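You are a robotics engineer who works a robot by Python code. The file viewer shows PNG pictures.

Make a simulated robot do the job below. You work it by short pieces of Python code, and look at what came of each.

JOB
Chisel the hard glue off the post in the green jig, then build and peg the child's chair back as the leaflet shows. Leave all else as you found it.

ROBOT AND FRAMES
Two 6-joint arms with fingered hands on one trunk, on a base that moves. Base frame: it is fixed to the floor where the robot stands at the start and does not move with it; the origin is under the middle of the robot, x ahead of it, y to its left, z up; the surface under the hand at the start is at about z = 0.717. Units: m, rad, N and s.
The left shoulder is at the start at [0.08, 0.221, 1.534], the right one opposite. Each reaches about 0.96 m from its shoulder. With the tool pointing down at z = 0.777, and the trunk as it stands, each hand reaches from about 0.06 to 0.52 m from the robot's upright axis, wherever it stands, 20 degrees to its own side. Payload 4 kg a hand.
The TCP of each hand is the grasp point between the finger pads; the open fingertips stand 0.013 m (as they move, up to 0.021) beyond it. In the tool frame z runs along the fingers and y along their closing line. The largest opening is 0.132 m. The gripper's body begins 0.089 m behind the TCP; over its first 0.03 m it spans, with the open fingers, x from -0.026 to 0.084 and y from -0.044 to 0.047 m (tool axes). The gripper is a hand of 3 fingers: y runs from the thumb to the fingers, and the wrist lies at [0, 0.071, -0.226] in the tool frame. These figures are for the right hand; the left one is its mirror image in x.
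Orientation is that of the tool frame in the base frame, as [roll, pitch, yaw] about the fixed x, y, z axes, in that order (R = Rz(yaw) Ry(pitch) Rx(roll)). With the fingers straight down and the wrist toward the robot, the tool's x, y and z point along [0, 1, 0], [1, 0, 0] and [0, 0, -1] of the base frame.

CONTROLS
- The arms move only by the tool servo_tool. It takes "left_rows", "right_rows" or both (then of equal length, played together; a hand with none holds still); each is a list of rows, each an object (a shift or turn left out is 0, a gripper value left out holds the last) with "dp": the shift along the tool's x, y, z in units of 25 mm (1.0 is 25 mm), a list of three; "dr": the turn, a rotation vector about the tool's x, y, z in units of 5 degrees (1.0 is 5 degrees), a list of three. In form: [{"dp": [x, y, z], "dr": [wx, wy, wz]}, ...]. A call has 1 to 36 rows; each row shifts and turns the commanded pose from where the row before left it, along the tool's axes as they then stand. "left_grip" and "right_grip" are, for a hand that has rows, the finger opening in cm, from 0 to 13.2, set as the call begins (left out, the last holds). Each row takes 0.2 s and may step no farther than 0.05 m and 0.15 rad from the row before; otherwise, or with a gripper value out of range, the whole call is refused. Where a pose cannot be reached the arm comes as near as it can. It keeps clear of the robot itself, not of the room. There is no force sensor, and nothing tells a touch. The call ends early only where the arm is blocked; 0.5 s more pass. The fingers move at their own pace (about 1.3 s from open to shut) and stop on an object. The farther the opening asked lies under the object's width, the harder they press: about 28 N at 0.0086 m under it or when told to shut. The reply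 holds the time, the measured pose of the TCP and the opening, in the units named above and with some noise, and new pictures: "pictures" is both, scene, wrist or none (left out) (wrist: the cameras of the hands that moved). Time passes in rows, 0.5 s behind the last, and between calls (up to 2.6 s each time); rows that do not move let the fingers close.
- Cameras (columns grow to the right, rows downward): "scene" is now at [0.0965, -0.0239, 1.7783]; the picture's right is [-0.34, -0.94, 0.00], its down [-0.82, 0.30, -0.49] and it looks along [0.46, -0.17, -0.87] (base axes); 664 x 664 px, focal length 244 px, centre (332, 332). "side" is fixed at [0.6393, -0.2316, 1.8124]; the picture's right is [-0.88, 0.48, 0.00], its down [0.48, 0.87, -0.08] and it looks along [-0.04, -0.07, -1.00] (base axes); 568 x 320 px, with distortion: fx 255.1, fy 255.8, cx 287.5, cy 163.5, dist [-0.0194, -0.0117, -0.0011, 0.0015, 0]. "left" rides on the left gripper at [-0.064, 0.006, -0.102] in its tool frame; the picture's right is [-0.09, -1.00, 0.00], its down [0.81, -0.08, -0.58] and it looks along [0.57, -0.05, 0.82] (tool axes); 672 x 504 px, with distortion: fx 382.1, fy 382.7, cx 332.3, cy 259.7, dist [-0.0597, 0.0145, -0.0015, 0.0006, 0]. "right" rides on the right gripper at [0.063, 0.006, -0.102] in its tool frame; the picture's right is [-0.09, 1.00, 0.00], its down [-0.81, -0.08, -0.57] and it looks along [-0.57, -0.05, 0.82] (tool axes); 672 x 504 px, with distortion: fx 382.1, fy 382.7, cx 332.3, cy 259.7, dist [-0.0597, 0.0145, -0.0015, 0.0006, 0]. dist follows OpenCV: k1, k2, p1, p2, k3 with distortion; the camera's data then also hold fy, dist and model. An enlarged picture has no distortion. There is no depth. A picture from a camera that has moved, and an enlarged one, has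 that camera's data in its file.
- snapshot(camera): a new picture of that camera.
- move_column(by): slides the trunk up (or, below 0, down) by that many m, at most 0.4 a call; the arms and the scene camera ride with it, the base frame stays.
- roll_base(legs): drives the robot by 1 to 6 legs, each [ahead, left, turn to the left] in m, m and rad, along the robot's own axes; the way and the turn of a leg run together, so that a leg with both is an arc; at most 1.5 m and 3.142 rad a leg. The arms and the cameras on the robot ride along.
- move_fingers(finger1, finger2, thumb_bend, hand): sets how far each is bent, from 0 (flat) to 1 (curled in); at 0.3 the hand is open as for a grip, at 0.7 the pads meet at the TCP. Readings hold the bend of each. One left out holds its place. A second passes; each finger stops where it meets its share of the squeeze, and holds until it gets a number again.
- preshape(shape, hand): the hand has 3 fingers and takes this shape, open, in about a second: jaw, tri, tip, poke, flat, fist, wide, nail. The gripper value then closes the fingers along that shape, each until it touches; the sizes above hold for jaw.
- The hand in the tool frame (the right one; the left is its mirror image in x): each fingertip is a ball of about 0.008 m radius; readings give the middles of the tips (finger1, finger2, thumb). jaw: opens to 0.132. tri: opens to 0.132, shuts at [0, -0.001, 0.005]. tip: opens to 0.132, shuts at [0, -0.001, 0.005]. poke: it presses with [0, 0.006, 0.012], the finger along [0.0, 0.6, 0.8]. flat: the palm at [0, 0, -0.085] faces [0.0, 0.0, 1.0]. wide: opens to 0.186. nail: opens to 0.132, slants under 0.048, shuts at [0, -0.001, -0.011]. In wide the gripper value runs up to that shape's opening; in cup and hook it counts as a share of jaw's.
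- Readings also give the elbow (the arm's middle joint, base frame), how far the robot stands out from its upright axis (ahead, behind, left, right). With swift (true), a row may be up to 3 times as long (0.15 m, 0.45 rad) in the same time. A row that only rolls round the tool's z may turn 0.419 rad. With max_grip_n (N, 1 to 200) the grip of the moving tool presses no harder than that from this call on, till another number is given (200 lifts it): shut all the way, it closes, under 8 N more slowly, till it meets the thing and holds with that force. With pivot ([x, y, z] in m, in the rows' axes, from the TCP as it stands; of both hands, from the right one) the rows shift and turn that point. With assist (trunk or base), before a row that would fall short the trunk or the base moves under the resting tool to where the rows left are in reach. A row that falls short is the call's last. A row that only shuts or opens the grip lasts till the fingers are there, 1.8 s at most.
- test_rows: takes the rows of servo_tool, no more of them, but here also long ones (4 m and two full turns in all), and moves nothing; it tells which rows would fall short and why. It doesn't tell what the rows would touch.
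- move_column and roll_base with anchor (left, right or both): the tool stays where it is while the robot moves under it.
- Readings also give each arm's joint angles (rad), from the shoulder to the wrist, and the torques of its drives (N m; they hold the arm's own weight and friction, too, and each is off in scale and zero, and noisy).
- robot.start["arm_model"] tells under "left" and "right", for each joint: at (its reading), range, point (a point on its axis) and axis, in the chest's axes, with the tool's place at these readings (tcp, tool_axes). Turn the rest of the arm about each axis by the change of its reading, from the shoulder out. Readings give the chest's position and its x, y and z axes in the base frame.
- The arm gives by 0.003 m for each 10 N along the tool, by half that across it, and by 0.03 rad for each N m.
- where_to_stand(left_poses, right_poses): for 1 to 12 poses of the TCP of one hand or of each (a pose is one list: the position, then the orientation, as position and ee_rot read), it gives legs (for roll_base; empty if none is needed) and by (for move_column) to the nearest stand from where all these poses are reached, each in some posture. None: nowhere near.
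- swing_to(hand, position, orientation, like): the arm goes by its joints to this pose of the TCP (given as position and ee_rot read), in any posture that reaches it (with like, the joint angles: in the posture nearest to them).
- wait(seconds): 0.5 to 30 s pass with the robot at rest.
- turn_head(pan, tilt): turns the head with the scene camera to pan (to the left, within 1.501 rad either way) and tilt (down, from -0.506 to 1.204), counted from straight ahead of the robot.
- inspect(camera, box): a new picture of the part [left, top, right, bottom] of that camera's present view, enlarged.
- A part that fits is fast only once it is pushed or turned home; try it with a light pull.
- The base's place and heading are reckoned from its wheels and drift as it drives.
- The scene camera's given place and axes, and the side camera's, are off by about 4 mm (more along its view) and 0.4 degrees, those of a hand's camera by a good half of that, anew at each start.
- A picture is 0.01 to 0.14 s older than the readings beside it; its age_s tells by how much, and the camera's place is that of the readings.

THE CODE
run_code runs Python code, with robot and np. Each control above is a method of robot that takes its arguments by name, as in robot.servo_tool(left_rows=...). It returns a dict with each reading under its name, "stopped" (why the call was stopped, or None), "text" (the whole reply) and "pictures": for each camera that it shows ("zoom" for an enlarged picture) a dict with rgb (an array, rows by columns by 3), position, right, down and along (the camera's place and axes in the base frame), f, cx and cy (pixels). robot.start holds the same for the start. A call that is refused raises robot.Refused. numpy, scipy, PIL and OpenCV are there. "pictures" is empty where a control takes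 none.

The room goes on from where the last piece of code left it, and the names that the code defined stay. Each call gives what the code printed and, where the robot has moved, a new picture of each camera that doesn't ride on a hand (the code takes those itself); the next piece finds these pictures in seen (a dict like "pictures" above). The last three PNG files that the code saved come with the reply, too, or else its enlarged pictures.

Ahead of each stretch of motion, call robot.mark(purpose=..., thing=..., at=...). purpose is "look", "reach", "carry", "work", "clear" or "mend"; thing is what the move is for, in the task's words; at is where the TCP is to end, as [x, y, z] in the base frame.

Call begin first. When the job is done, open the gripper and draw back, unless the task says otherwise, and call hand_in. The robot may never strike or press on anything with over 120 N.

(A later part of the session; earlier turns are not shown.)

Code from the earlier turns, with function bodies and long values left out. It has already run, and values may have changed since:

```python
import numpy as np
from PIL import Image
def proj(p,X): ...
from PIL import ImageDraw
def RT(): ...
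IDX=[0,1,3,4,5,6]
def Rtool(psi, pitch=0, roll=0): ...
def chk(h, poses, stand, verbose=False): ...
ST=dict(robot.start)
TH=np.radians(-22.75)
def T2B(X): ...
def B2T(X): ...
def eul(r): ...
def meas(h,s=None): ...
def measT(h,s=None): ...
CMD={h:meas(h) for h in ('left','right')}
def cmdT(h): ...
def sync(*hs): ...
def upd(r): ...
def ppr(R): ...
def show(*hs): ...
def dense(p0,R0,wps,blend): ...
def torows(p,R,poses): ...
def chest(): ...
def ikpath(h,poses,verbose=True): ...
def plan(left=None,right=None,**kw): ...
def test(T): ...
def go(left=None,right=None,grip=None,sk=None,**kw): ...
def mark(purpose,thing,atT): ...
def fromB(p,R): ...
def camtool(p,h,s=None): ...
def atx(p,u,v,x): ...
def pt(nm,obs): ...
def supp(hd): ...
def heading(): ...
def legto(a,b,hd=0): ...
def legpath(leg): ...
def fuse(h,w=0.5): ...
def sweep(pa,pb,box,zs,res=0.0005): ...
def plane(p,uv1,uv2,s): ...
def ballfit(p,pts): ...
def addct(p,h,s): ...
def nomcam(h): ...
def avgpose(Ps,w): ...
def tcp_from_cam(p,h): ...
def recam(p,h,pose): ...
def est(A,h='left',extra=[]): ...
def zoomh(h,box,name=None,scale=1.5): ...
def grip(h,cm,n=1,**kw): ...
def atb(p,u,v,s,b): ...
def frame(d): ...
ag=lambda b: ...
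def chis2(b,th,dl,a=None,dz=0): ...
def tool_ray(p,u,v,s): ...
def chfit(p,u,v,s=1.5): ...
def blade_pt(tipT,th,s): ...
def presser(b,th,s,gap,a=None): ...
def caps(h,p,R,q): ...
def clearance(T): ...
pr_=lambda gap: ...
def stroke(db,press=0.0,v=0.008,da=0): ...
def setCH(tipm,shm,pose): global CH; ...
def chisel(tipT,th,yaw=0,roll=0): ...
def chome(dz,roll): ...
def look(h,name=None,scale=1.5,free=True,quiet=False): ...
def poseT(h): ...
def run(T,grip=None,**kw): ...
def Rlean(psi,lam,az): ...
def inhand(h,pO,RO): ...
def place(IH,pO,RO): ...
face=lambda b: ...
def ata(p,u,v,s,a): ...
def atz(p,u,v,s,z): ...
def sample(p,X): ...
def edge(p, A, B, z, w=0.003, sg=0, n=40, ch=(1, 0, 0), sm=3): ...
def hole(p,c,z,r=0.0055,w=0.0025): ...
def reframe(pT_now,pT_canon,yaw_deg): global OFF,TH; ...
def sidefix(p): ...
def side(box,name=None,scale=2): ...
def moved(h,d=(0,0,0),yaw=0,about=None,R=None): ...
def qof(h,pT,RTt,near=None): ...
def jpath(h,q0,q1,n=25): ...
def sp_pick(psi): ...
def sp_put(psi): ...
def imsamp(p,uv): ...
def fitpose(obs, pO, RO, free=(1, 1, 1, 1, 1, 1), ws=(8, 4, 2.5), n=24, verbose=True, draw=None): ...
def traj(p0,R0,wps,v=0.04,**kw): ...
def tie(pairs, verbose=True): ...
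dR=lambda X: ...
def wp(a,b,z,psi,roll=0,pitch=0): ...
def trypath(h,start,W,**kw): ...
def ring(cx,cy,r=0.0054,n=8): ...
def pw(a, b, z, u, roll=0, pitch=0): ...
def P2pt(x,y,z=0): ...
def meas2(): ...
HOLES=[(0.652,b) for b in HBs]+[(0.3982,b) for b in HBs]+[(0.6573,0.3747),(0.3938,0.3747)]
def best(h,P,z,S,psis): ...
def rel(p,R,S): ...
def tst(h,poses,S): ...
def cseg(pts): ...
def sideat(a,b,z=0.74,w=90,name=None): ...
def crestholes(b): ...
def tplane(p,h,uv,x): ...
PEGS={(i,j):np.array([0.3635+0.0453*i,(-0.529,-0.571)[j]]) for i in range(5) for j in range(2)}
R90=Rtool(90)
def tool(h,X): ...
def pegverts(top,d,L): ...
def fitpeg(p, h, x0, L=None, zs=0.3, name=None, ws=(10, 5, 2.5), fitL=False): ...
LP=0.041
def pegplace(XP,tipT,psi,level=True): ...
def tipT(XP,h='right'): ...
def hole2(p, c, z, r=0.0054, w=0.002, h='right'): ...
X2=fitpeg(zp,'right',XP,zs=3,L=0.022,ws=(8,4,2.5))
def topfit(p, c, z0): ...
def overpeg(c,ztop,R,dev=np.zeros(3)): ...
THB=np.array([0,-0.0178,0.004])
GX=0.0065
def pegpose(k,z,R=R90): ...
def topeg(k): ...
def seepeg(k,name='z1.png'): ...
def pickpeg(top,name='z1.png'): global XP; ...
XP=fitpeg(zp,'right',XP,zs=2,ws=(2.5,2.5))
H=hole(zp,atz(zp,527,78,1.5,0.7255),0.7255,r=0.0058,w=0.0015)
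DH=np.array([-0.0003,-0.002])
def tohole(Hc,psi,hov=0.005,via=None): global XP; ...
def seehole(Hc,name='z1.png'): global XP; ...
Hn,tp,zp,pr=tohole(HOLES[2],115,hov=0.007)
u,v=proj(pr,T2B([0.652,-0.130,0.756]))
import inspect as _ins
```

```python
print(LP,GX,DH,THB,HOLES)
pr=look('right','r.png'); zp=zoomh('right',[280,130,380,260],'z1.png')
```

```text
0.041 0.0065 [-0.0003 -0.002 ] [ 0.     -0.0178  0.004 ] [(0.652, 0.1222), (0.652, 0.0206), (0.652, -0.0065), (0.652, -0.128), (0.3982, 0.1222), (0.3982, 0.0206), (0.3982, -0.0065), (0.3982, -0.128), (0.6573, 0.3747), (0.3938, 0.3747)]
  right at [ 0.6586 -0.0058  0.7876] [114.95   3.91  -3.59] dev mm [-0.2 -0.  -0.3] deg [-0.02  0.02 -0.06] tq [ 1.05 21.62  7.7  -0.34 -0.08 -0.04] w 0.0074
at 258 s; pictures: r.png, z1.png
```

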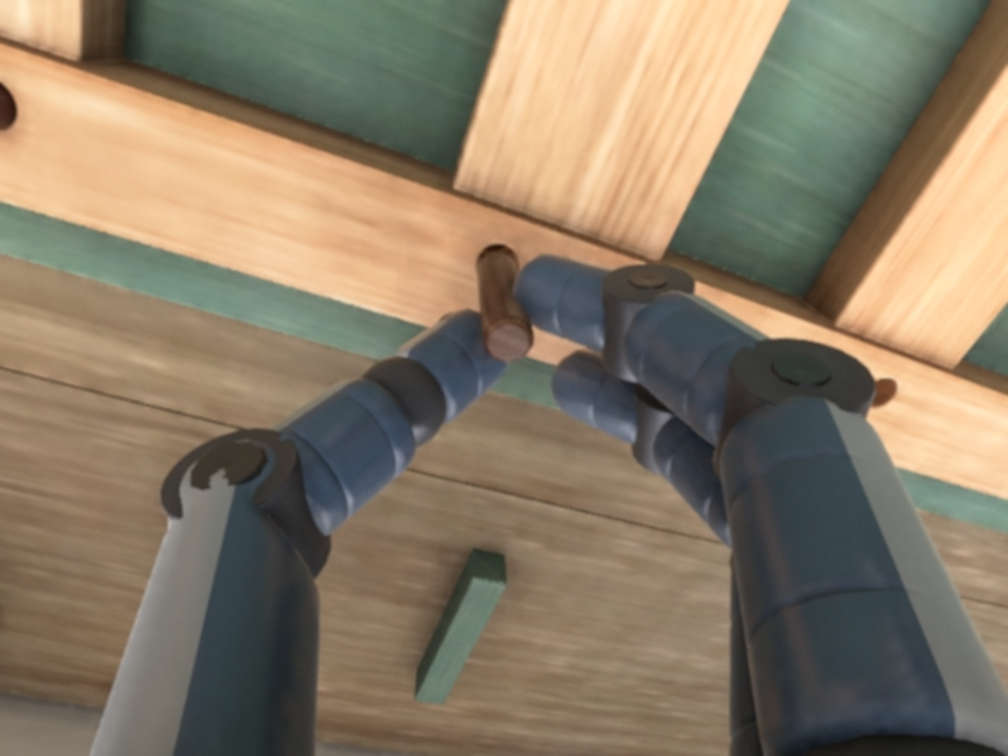

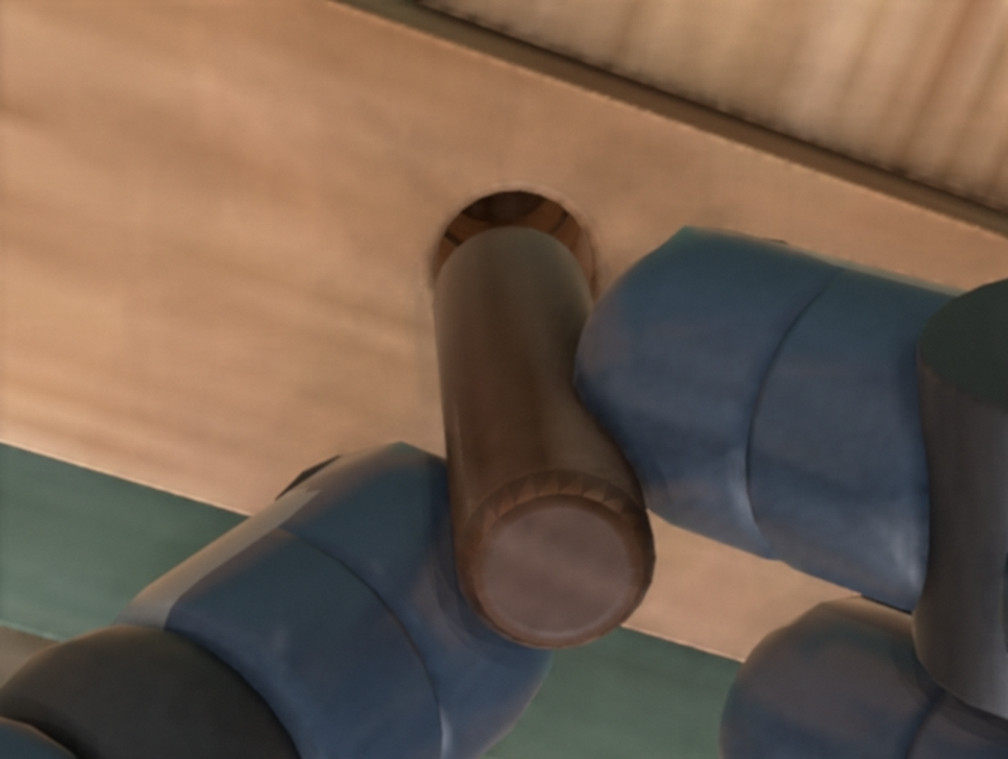

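```python
im=Image.fromarray(zp['rgb']).resize((zp['rgb'].shape[1]*6,zp['rgb'].shape[0]*6),Image.BICUBIC)
arr=np.array(im).astype(float); arr=np.clip((arr/255)**0.5*255*1.2,0,255); im=Image.fromarray(arr.astype('uint8')); dr=ImageDraw.Draw(im)
th=np.linspace(0,2*np.pi,90); D=np.stack([np.cos(th),np.sin(th),0*th],1)
for dep,col in ((0,(0,255,255)),(0.02,(255,0,0)),(0.025,(0,255,0)),(0.03,(255,255,0))):
    for u,v in (proj(zp,T2B(np.array([*Hn,0.748-dep])+0.0054*D))+.5)*6: dr.ellipse([u-1.5,v-1.5,u+1.5,v+1.5],fill=col)
im.crop((1600,500,2500,1200)).save('z2.png')
print(B2T(zp['position']))
```

```text
[ 0.6081 -0.0315  0.8934]
at 258 s; pictures: z2.png
```

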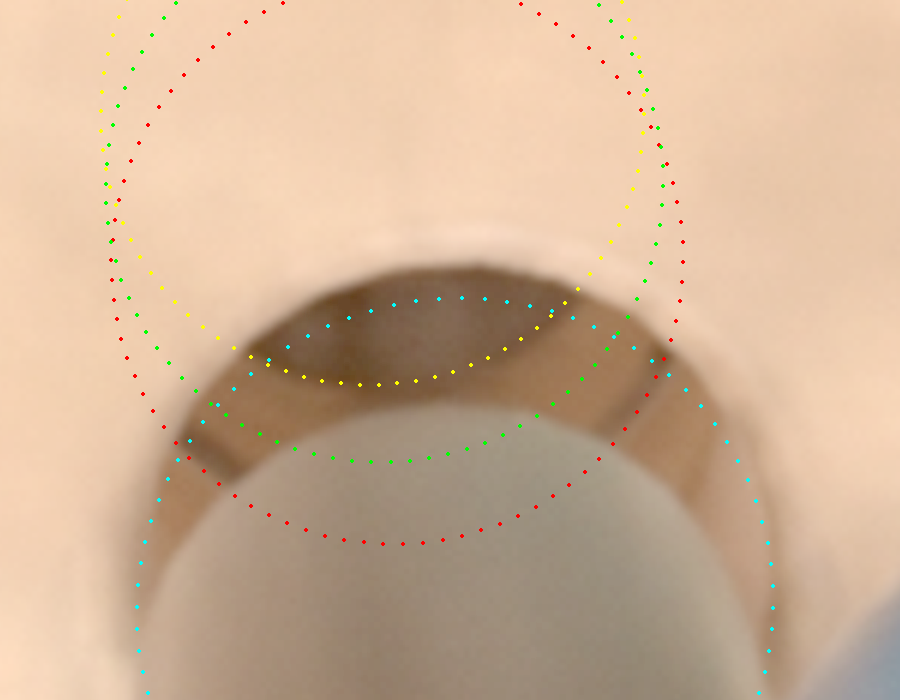

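```python
for r in (0.0054,0.0056,0.0058): print(r,hole2(zp,Hn,0.748,r=r,w=0.0012))
XP2=fitpeg(zp,'right',XP,zs=0.1,ws=(8,4,2.5),name='z1.png'); print(XP2,tipT(XP2))
```

```text
0.0054 (array([ 0.6518, -0.0078]), np.float64(5.72))
0.0056 (array([ 0.6518, -0.0078]), np.float64(5.71))
0.0058 (array([ 0.6518, -0.0077]), np.float64(5.73))
 peg top [ 8.27  1.15 -6.8 ] tip [ 5.58 -1.56] tilt deg [-3.8 -3.8] n 141 res 0.32
[ 8.2663  1.1522 -6.8034  5.582  -1.5618] (array([ 0.6513, -0.0086,  0.7542]), array([-0.0008, -0.0044, -1.    ]))
at 258 s; pictures: z1.png
```

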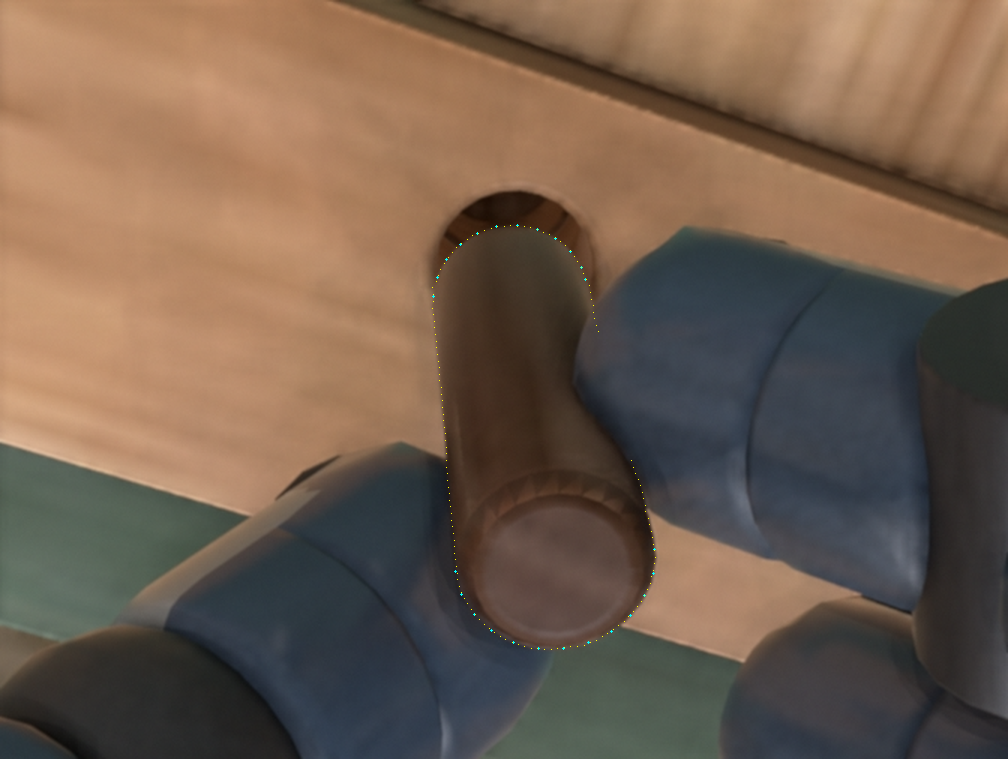

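```python
Hn=np.array([0.6518,-0.0078]); XP=XP2; tp,_=tipT(XP); d=Hn-tp[:2]
cP,cR=cmdT('right'); e=np.array([cP[0]+d[0],cP[1]+d[1],0.7645]); mark('work','peg',e)
go(right=[moved('right',(d[0],d[1],-0.002)),(e,cR)],v=0.005,blend=0.001)
pr=look('right','r.png',free=False); zp=zoomh('right',[280,130,380,260],'z1.png')
X2=fitpeg(zp,'right',XP,zs=0.5,ws=(8,4,2.5)); print(tipT(X2))
```

```text
unreachable at [ 0.6592 -0.005   0.7697]
  unreachable at [ 0.6592 -0.005   0.7697]
Traceback (most recent call last):
  File "code183", line 3, in <module>
    go(right=[moved('right',(d[0],d[1],-0.002)),(e,cR)],v=0.005,blend=0.001)
    ~~^^^^^^^^^^^^^^^^^^^^^^^^^^^^^^^^^^^^^^^^^^^^^^^^^^^^^^^^^^^^^^^^^^^^^^
  File "code14", line 100, in go
    if qs is None or min(margin(h,x).min() for x in qs)<-0.03: ikpath(h,T[h]); raise Exception('path out of range')
                                                                               ^^^^^^^^^^^^^^^^^^^^^^^^^^^^^^^^^^^^
Exception: path out of range
at 258 s; pictures: none, as the robot has not moved
```

```python
print(ST['chest position'],ST['right_joint angles'] if 'right_joint angles' in ST else [k for k in ST])
T_=plan(right=[moved('right',(d[0],d[1],-0.002)),(e,cR)],v=0.005,blend=0.001); print(robot.test_rows(right_rows=torows(*CMD['right'],T_['right']))['text'])
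S=(*B2T(ST['chest position'])[:2],np.degrees(heading()-TH),ST['chest position'][2]); print(S)
for ps_ in (100,115,130,145): print(ps_,chk('right',[([0.659,-0.005,z],Rtool(ps_)) for z in (0.79,0.765,0.75)],S,True)[0])
```

```text
[0.0832, 0.0182, 1.3565] [-0.745, 0.82, 0.0, 0.534, -0.648, -1.426, -1.511]
every row is in reach
right fingertips at the last pose, as now bent (base frame): [[0.583, -0.259, 0.76], [0.607, -0.252, 0.76], [0.596, -0.277, 0.76]]
(np.float64(0.07413879306845422), np.float64(0.04652394283820567), np.float64(-20.030159618505238), 1.3565)
[-0.76  0.85  0.47 -0.67 -1.53 -1.23] 0.02
None -1
None -1
100 -1
[-0.76  0.72  0.71 -0.7  -1.45 -1.5 ] 0.26
[-0.76  0.77  0.54 -0.72 -1.36 -1.42] 0.09
[-0.76  0.84  0.35 -0.74 -1.27 -1.34] -0.1
115 -0.09878529639166916
[-0.76  0.63  0.86 -0.69 -1.33 -1.75] 0.41
[-0.76  0.66  0.74 -0.7  -1.26 -1.68] 0.29
[-0.76  0.69  0.65 -0.72 -1.21 -1.64] 0.2
130 0.19876244591394537
[-0.75  0.57  0.98 -0.62 -1.2  -2.01] 0.53
[-0.75  0.58  0.88 -0.64 -1.13 -1.95] 0.43
[-0.75  0.6   0.8  -0.66 -1.09 -1.91] 0.35
145 0.3524579502915694
at 258 s; pictures: scene, side
```

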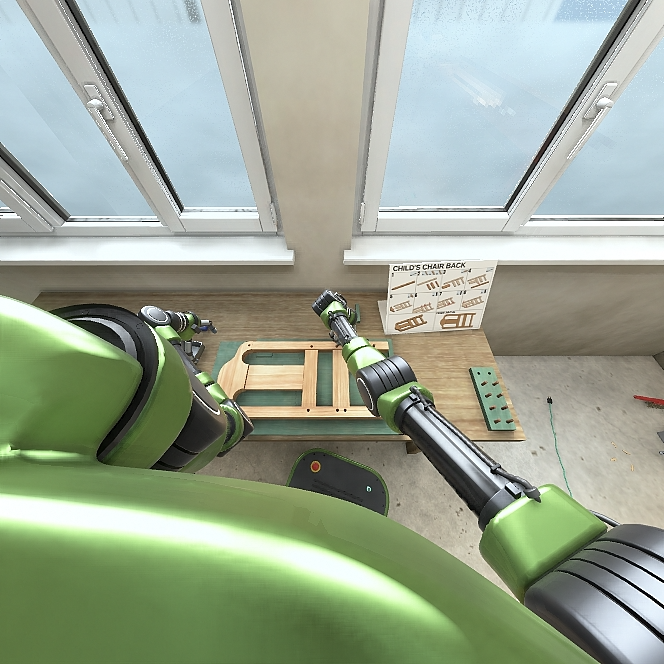

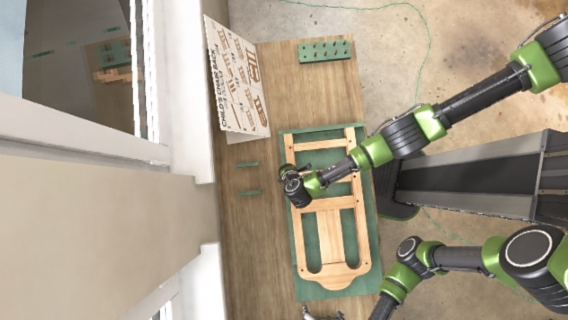

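```python
tg=pegplace(XP,[*Hn,0.7525],138); mark('carry','peg',tg[0]-[0,0,0.021])
print(chk('right',[(tg[0]-[0,0,z],tg[1]) for z in (0,0.022,0.035)],S,True)[0])
go(right=[tg],v=0.01,w=0.12)
Hn,tp,zp,pr=seehole(Hn)
```

```text
[-0.75  0.68  0.78 -0.62 -1.28 -1.91] 0.33
[-0.75  0.71  0.66 -0.64 -1.2  -1.85] 0.21
[-0.75  0.74  0.56 -0.65 -1.15 -1.81] 0.11
0.11146347812647067
  right at [ 0.6579 -0.003   0.7853] [137.98   3.78  -3.81] dev mm [ 0.4 -0.5 -0.9] deg [-0.02  0.03 -0.14] tq [ 0.66 20.22  8.3  -0.3   0.31  0.01] w 0.0074
 peg top [ 8.3   1.16 -6.79] tip [ 5.58 -1.56] tilt deg [-3.8 -3.8] n 141 res 0.31
 hole [ 0.6522 -0.0078] 5.73 tip [ 0.652  -0.0081  0.752 ] err mm [-0.2 -0.3] axis [0. 0.]
at 259 s; pictures: scene, side, r.png, z1.png
```

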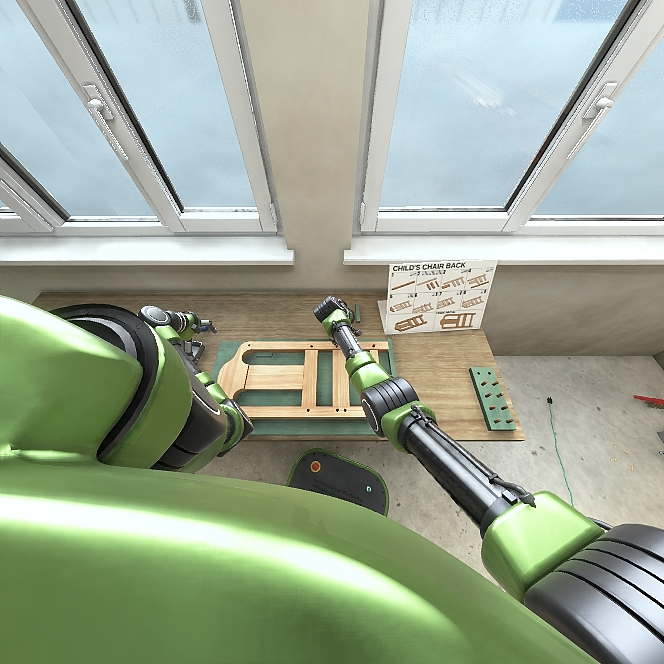

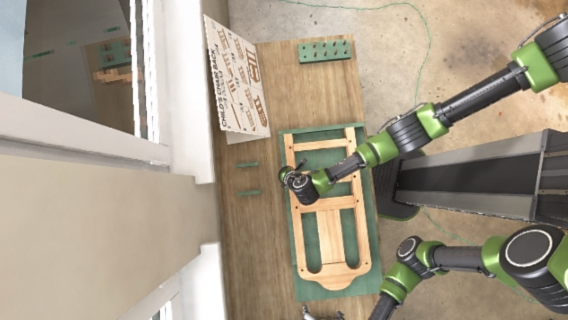

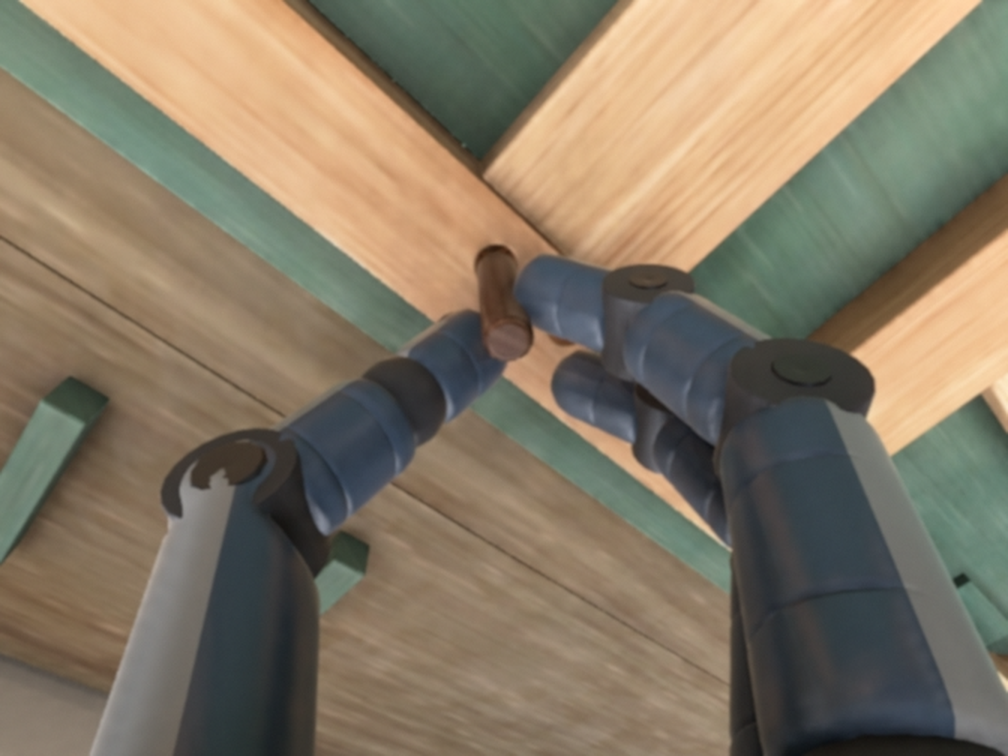

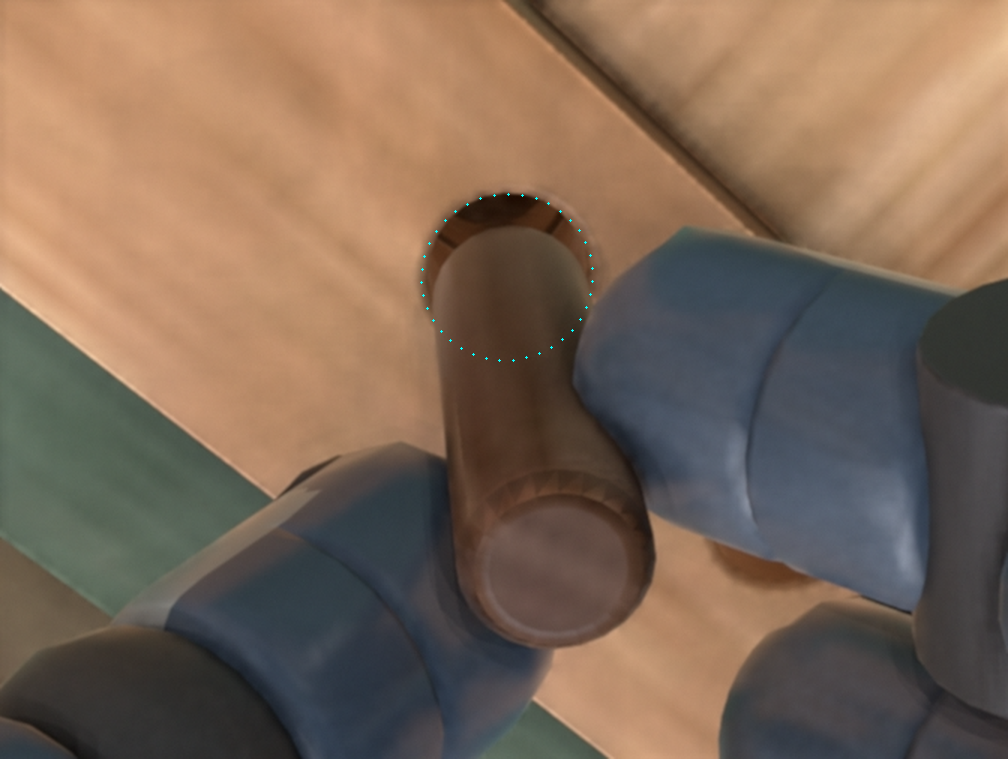

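```python
d=Hn-tp[:2]
cP,cR=cmdT('right'); e=np.array([cP[0]+d[0],cP[1]+d[1],0.7645]); mark('work','peg',e)
go(right=[moved('right',(d[0],d[1],-0.002)),(e,cR)],v=0.005,blend=0.001)
pr=look('right','r.png',free=False); zp=zoomh('right',[280,130,380,260],'z1.png')
X2=fitpeg(zp,'right',XP,zs=0.5,ws=(8,4,2.5)); print(tipT(X2))
```

```text
right at [ 0.6576 -0.0026  0.7648] [137.85   3.72  -3.83] dev mm [-0.3 -0.1  0.3] deg [ 0.06 -0.02 -0.19] tq [ 1.18 21.22  7.59 -0.46  0.25  0.08] w 0.0074
 peg top [ 8.33  1.14 -6.72] tip [ 5.24 -1.56] tilt deg [-4.3 -3.8] n 141 res 0.50
(array([ 0.6521, -0.0077,  0.7311]), array([ 0.0066,  0.0084, -0.9999]))
at 261 s; pictures: scene, side, r.png, z1.png
```

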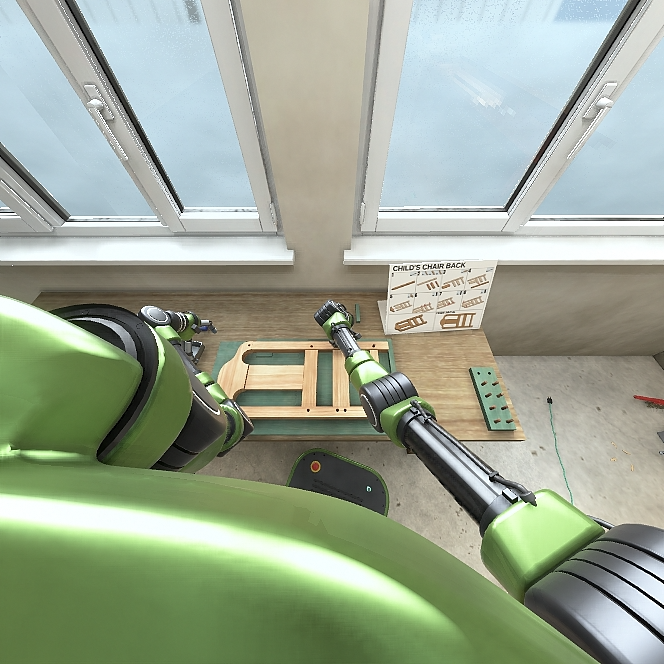

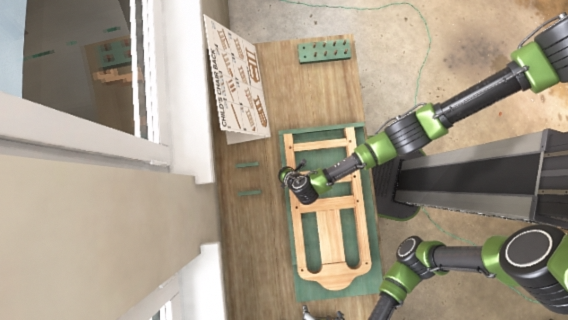

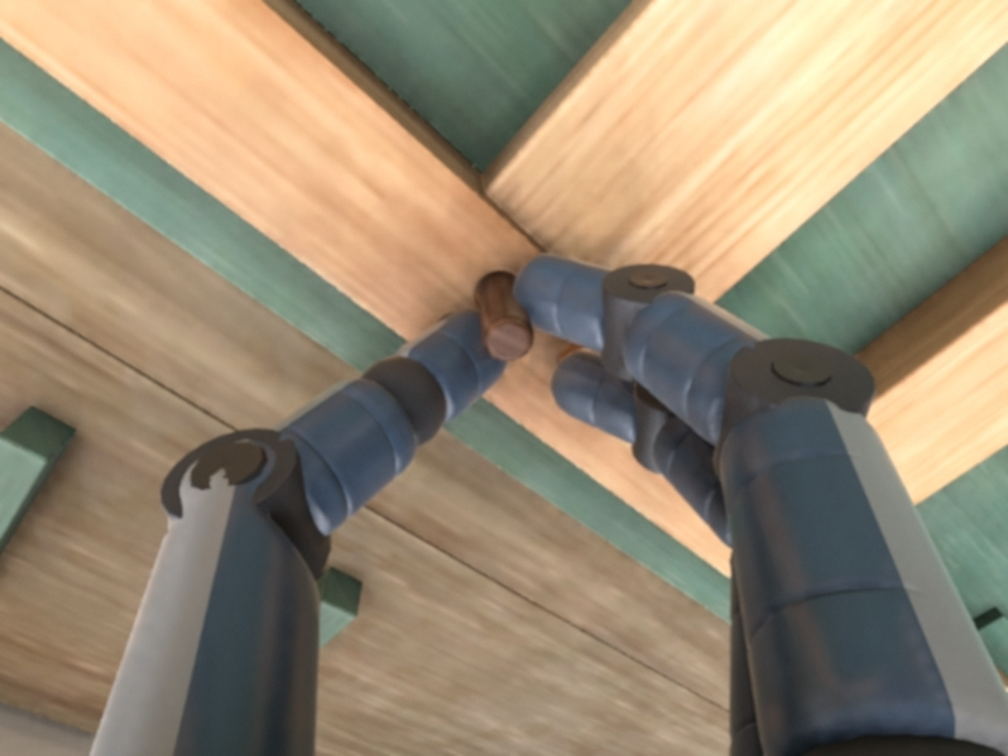

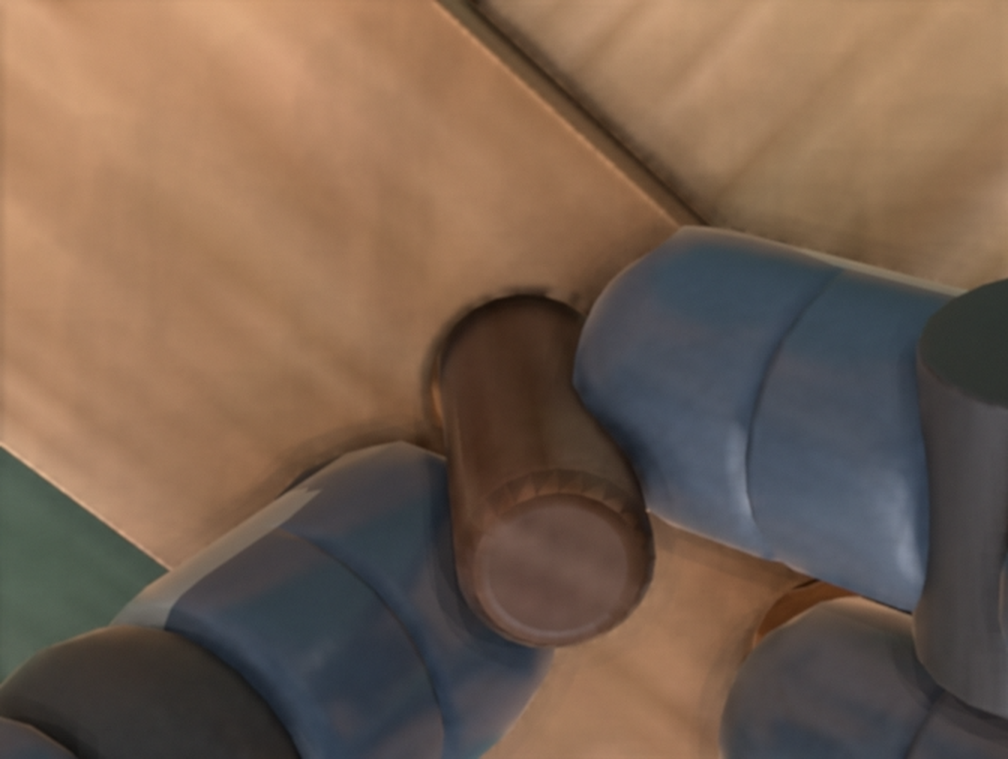

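```python
grip('right',1.8)
pr=look('right',free=False,quiet=True); zp=zoomh('right',[280,130,380,260],'z0.png'); print(ST['right_fingertips'],ST['right_bend'],topfit(zp,Hn,0.772))
Rp=Rtool(138); o_=overpeg(Hn,0.7745,Rp); mark('work','peg',o_[0]-[0,0,0.013])
go(right=[moved('right',(0,0,0.021)),o_],v=0.014,blend=0.006)
pr=look('right','r.png'); zp=zoomh('right',[250,130,370,260],'z1.png'); print(ST['right_fingertips'],ST['right_bend'],topfit(zp,Hn,0.772))
```

```text
[[0.0121, 0.0147, 0.0067], [-0.0119, 0.0205, 0.005], [0.0004, -0.0121, 0.0046]] [0.66, 0.62, 0.68] (13.998979182358985, np.float64(0.7669999999999988))
  right at [0.6401 0.0048 0.7872] [138.1    0.31   0.05] dev mm [ 1.   0.7 -0.3] deg [-0.26  0.17  0.1 ] tq [ 0.59 19.01  7.82 -0.44  0.32  0.04] w 0.0177
[[0.0122, 0.0173, 0.0057], [-0.0119, 0.016, 0.0052], [-0.0001, -0.0179, 0.004]] [0.64, 0.65, 0.64] (3.2361593178543524, np.float64(0.756))
at 264 s; pictures: scene, side, z0.png, r.png, z1.png
```

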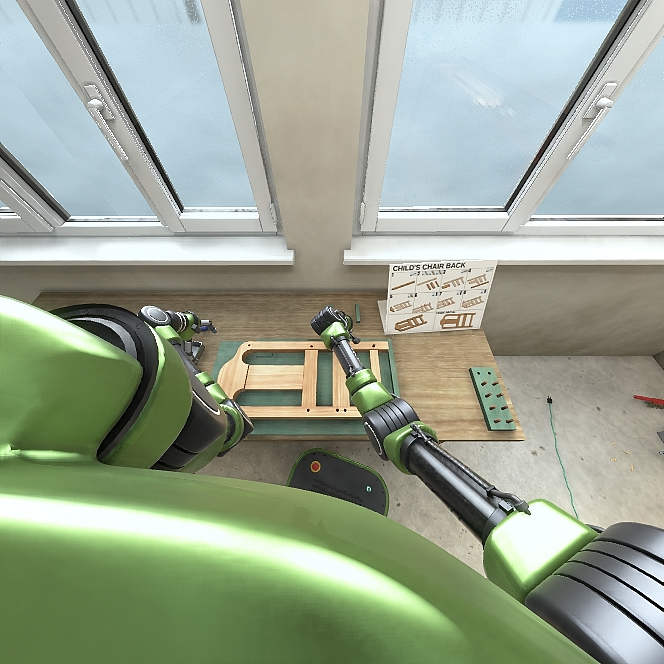

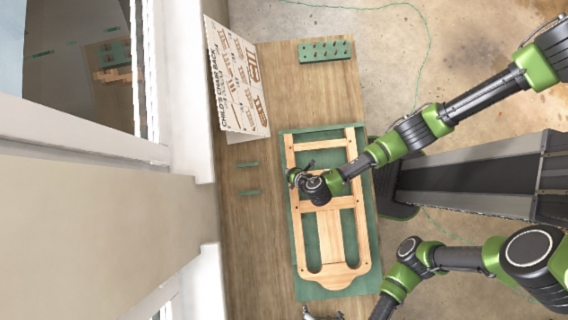

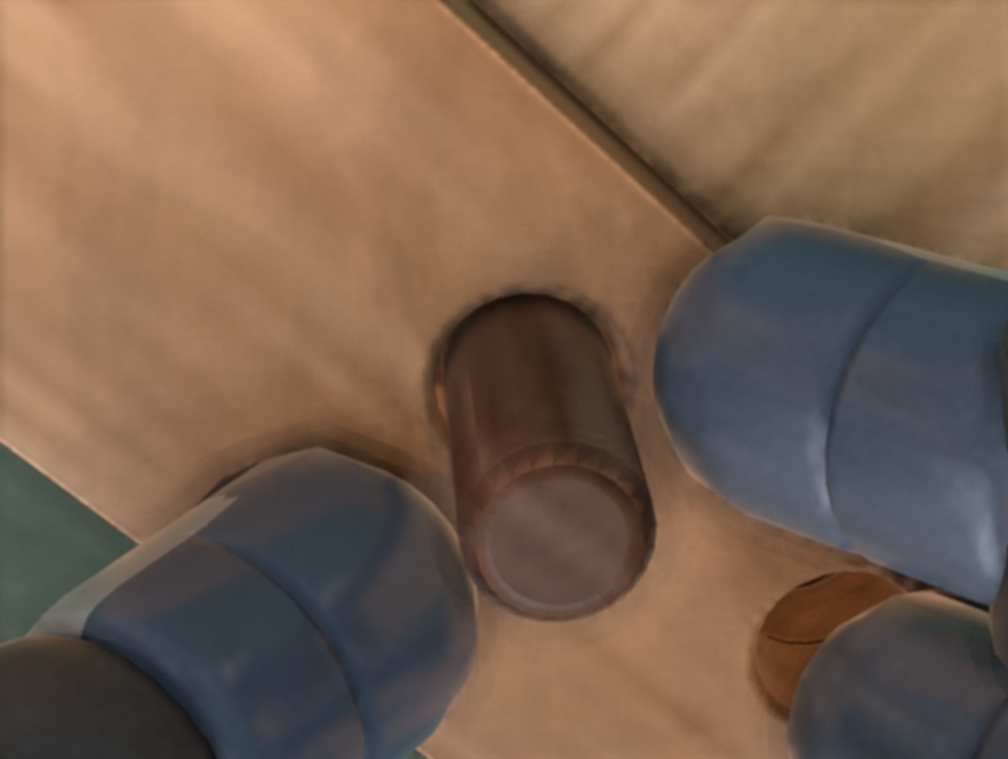

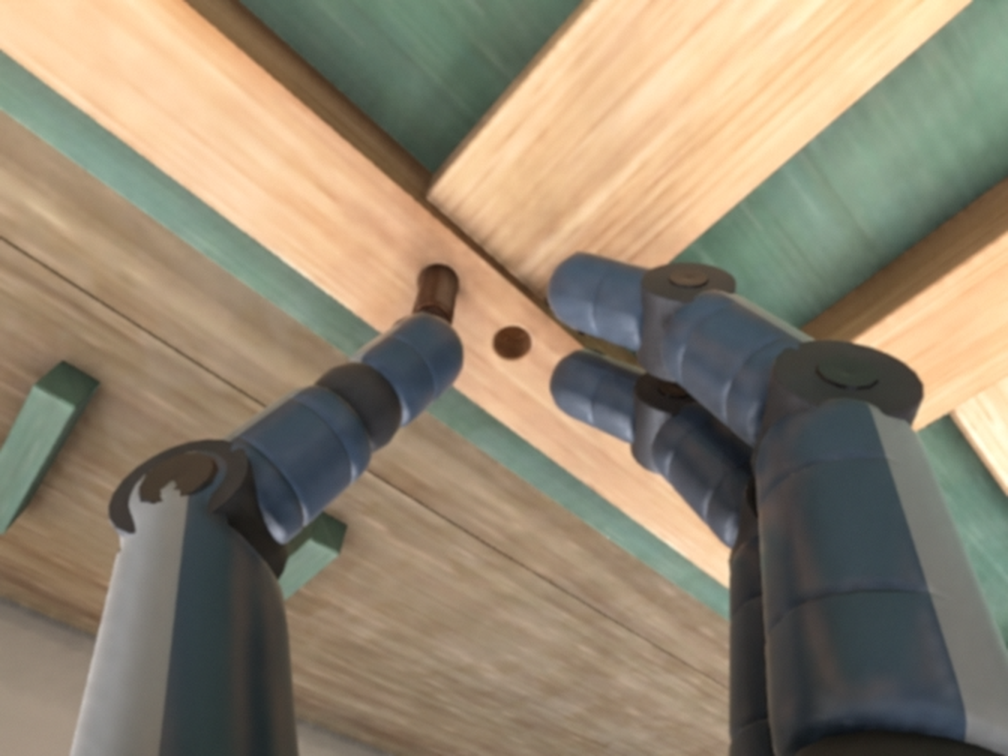

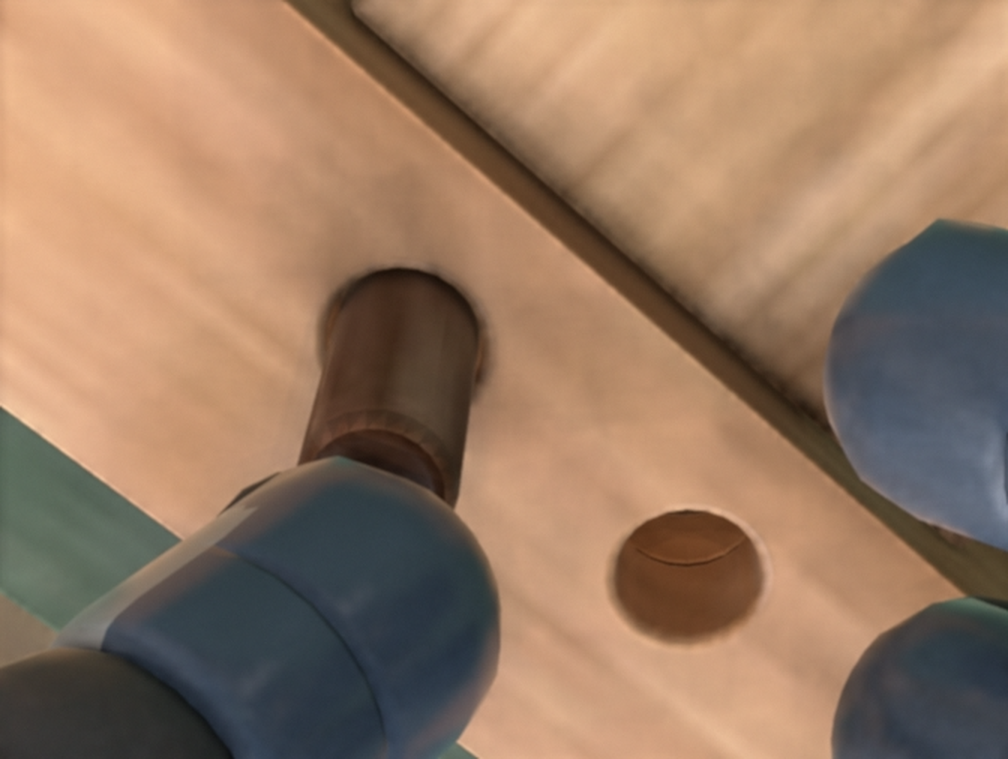

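```python
def thumbT():
    pT,RTt=poseT('right'); return pT+RTt@np.array(ST['right_fingertips'][2])
def force(h,tq0):
    pc,Rc=chest(); q=np.array(ST[h+'_joint angles'])[IDX]
    return np.round(np.array(ST[h+'_joint torques'])[IDX]-tq0,2)
tq0=np.array(ST['right_joint torques'])[IDX]
print(thumbT())
for zt,da in ((0.757,-0.0005),(0.748,-0.001)):
    go(right=[overpeg(Hn+[da,0],zt,Rp)],v=0.006)
    pr=look('right',free=False); print('  thumb',thumbT(),ST['right_fingertips'][2],ST['right_bend'],force('right',tq0))
    zp=zoomh('right',[250,130,370,260],'z%d.png'%(zt<0.75))
```

```text
[ 0.653  -0.0074  0.7833]
  right at [0.6415 0.0051 0.7768] [137.94  -0.11   0.45] dev mm [2.9 1.  6.8] deg [-0.22 -0.41 -0.06] tq [-0.14 12.2   4.43  0.85  0.27  0.18] w 0.0182
  thumb [ 0.654  -0.0056  0.7733] [-0.0005, -0.0164, 0.0036] [0.64, 0.65, 0.64] [-0.73 -6.81 -3.39  1.29 -0.05  0.14]
  right at [0.6411 0.0035 0.7757] [137.94  -0.27   1.14] dev mm [ 3.1 -0.6 14.7] deg [-0.56 -1.03 -0.06] tq [-1.45  4.84 -0.89  2.12  0.22  0.38] w 0.0179
  thumb [ 0.653  -0.0075  0.7735] [0.0002, -0.0161, 0.0026] [0.64, 0.65, 0.65] [ -2.04 -14.17  -8.71   2.56  -0.1    0.34]
at 267 s; pictures: scene, side, z0.png, z1.png
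```

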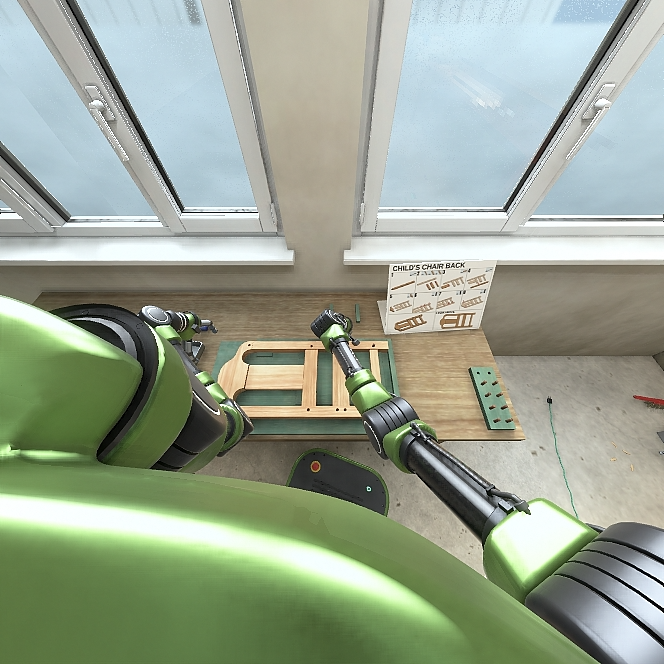

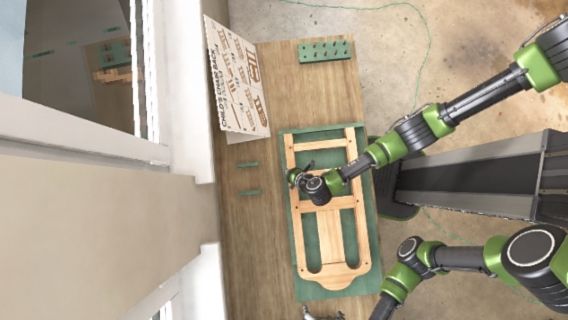

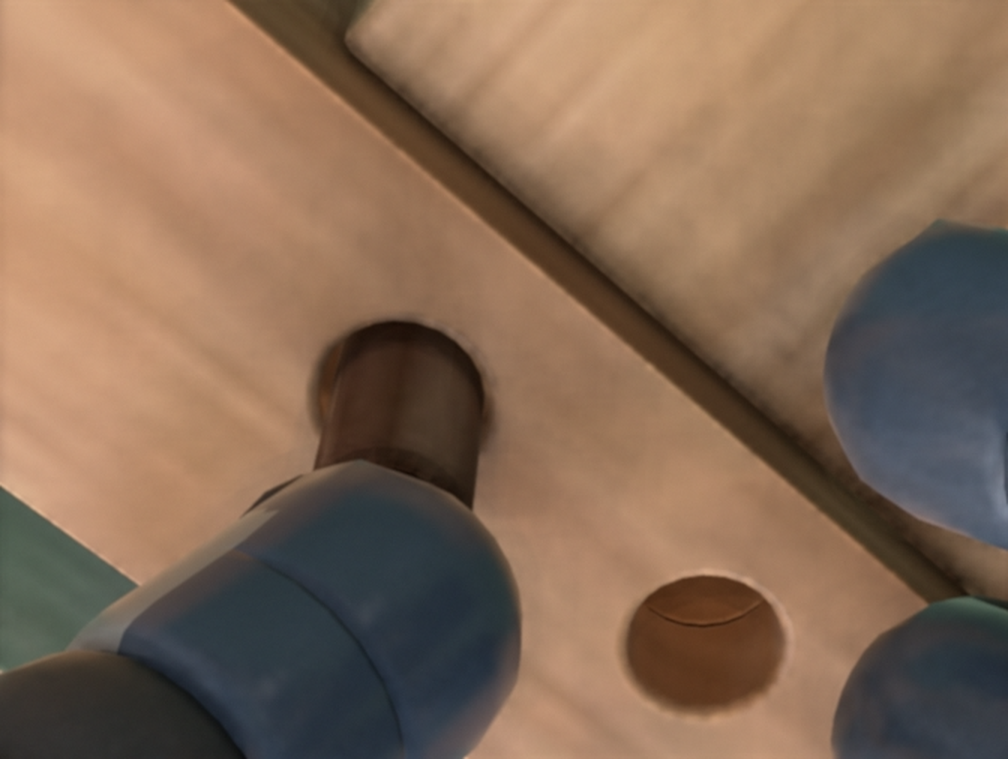

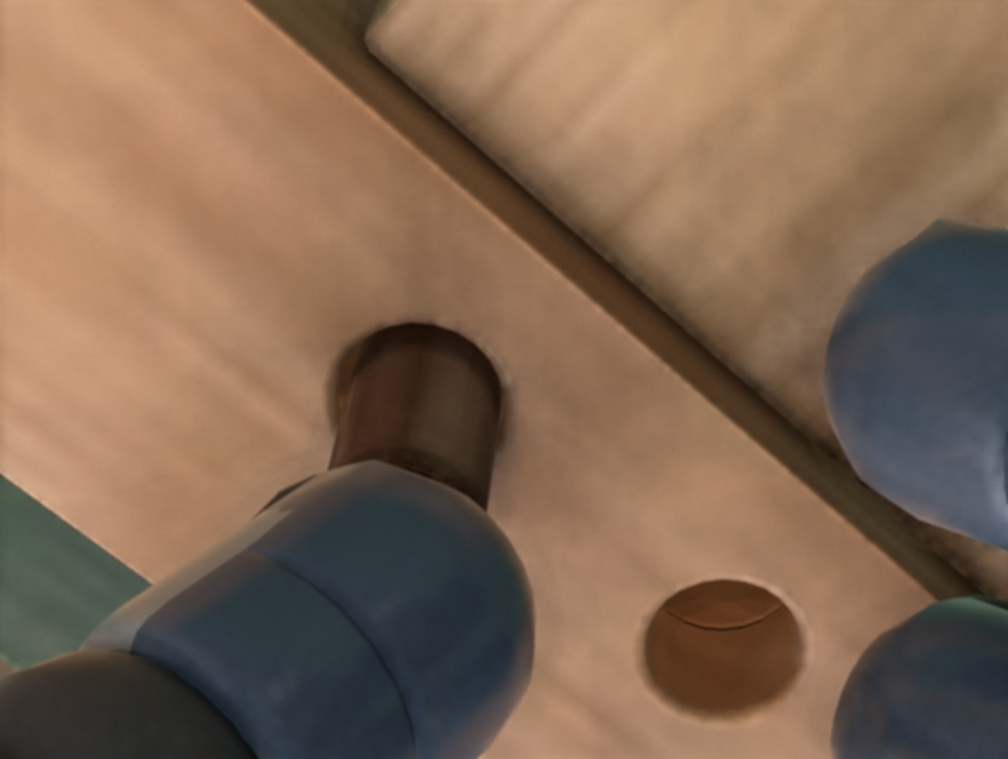

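```python
go(right=[overpeg(Hn+[-0.002,0],0.736,Rp)],v=0.006)
pr=look('right',free=False); print('  thumb',thumbT(),ST['right_fingertips'][2],ST['right_bend'],force('right',tq0))
zp=zoomh('right',[250,130,370,260],'z1.png')
```

```text
t: 267.9
left_position: [0.7494, 0.2133, 0.8497]
left_ee_rot: [-3.139, -0.001, -2.349]
left_width: 0.1081
left_shape: jaw
left_bend: [0.37, 0.37, 0.37]
left_fingertips: [[-0.0127, 0.061, 0.005], [0.012, 0.0629, 0.0046], [0.0002, -0.0629, 0.0047]]
left_joint angles: [1.105, 0.168, 0.0, 1.752, 0.613, -1.564, 2.142]
left_joint torques: [-0.07, 9.5, 0.83, 10.42, 0.33, 0.11, 0.18]
left_elbow: [0.3817, 0.1541, 0.9939]
right_position: [0.585, -0.2527, 0.7751]
right_ee_rot: [-3.102, 0.007, -2.729]
right_width: 0.0194
right_shape: tri
right_bend: [0.64, 0.65, 0.64]
right_fingertips: [[0.0122, 0.0173, 0.0057], [-0.0119, 0.016, 0.0052], [0.0002, -0.0161, 0.0026]]
right_joint angles: [-0.796, 0.569, 0.0, 0.92, -0.712, -1.248, -1.806]
right_joint torques: [-2.96, -6.25, -1.15, -8.09, 4.59, 0.91, 0.91]
right_elbow: [0.2142, -0.1899, 1.0615]
right joints allow a turn about the tool's z of: [0.524, -0.873]
trunk travel left (down, up): [-0.61, 0.23]
robot x, y, heading: [0.0793, 0.0181, -0.773]
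stands out: [0.612, 0.29, 0.697, 0.322]
chest position: [0.0749, 0.0212, 1.3567]
chest axes: [[0.7164, -0.6977, 0.0026], [0.6977, 0.7164, 0.0], [-0.0019, 0.0018, 1.0]]
head pan, tilt: [0.351, 1.0]
Traceback (most recent call last):
  File "code189", line 1, in <module>
    go(right=[overpeg(Hn+[-0.002,0],0.736,Rp)],v=0.006)
    ~~^^^^^^^^^^^^^^^^^^^^^^^^^^^^^^^^^^^^^^^^^^^^^^^^^
  File "code14", line 101, in go
    return run(T,grip,**(sk or {}))
  File "code71", line 18, in run
    print(r['text']); sync(*T.keys()); raise Exception('ended early')
                                       ^^^^^^^^^^^^^^^^^^^^^^^^^^^^^^
Exception: ended early
at 268 s; pictures: scene, side
```

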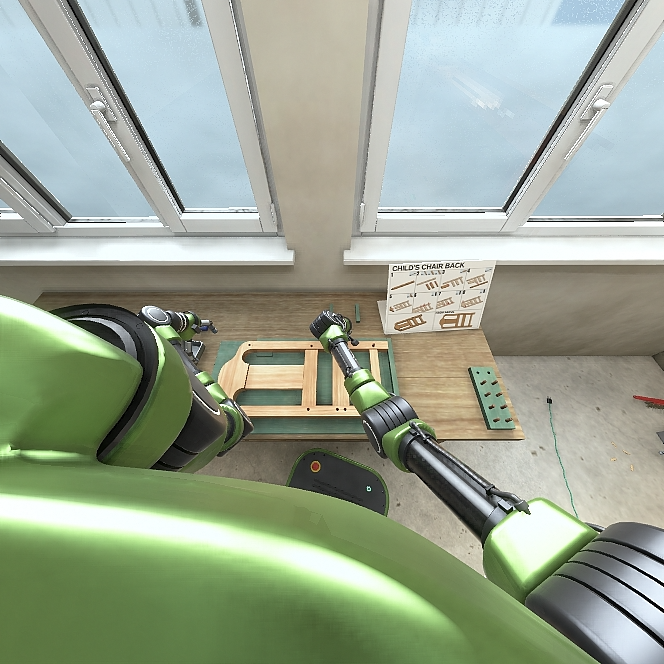

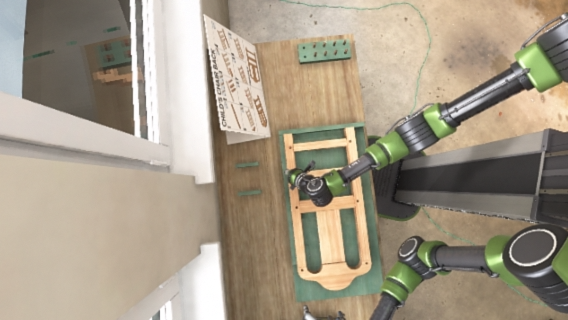

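```python
tgt=overpeg(Hn+[-0.002,0],0.736,Rp); CMD['right']=(T2B(tgt[0]),RT()@tgt[1])
pr=look('right',free=False); print('  thumb',thumbT()); zp=zoomh('right',[250,130,370,260],'z0.png')
print(PEGS,R90, ppr(R90))
```

```text
right at [0.6421 0.0051 0.7743] [137.81  -0.36   2.27] dev mm [ 5.1  1.  25.3] deg [-1.25 -1.93 -0.2 ] tq [-2.96 -6.25 -8.09  4.59  0.91  0.91] w 0.0194
  thumb [ 0.654  -0.0059  0.7723]
{(0, 0): array([ 0.3637, -0.5295]), (0, 1): array([ 0.3634, -0.5719]), (1, 0): array([ 0.409 , -0.5295]), (1, 1): array([ 0.4087, -0.5719]), (2, 0): array([ 0.4542, -0.5295]), (2, 1): array([ 0.4539, -0.5719]), (3, 0): array([ 0.4995, -0.5295]), (3, 1): array([ 0.4991, -0.5719]), (4, 0): array([ 0.5447, -0.5295]), (4, 1): array([ 0.5444, -0.5719])} [[-1.  0.  0.]
 [ 0.  1.  0.]
 [ 0.  0. -1.]] [90.  0.  0.]
at 268 s; pictures: z0.png
```

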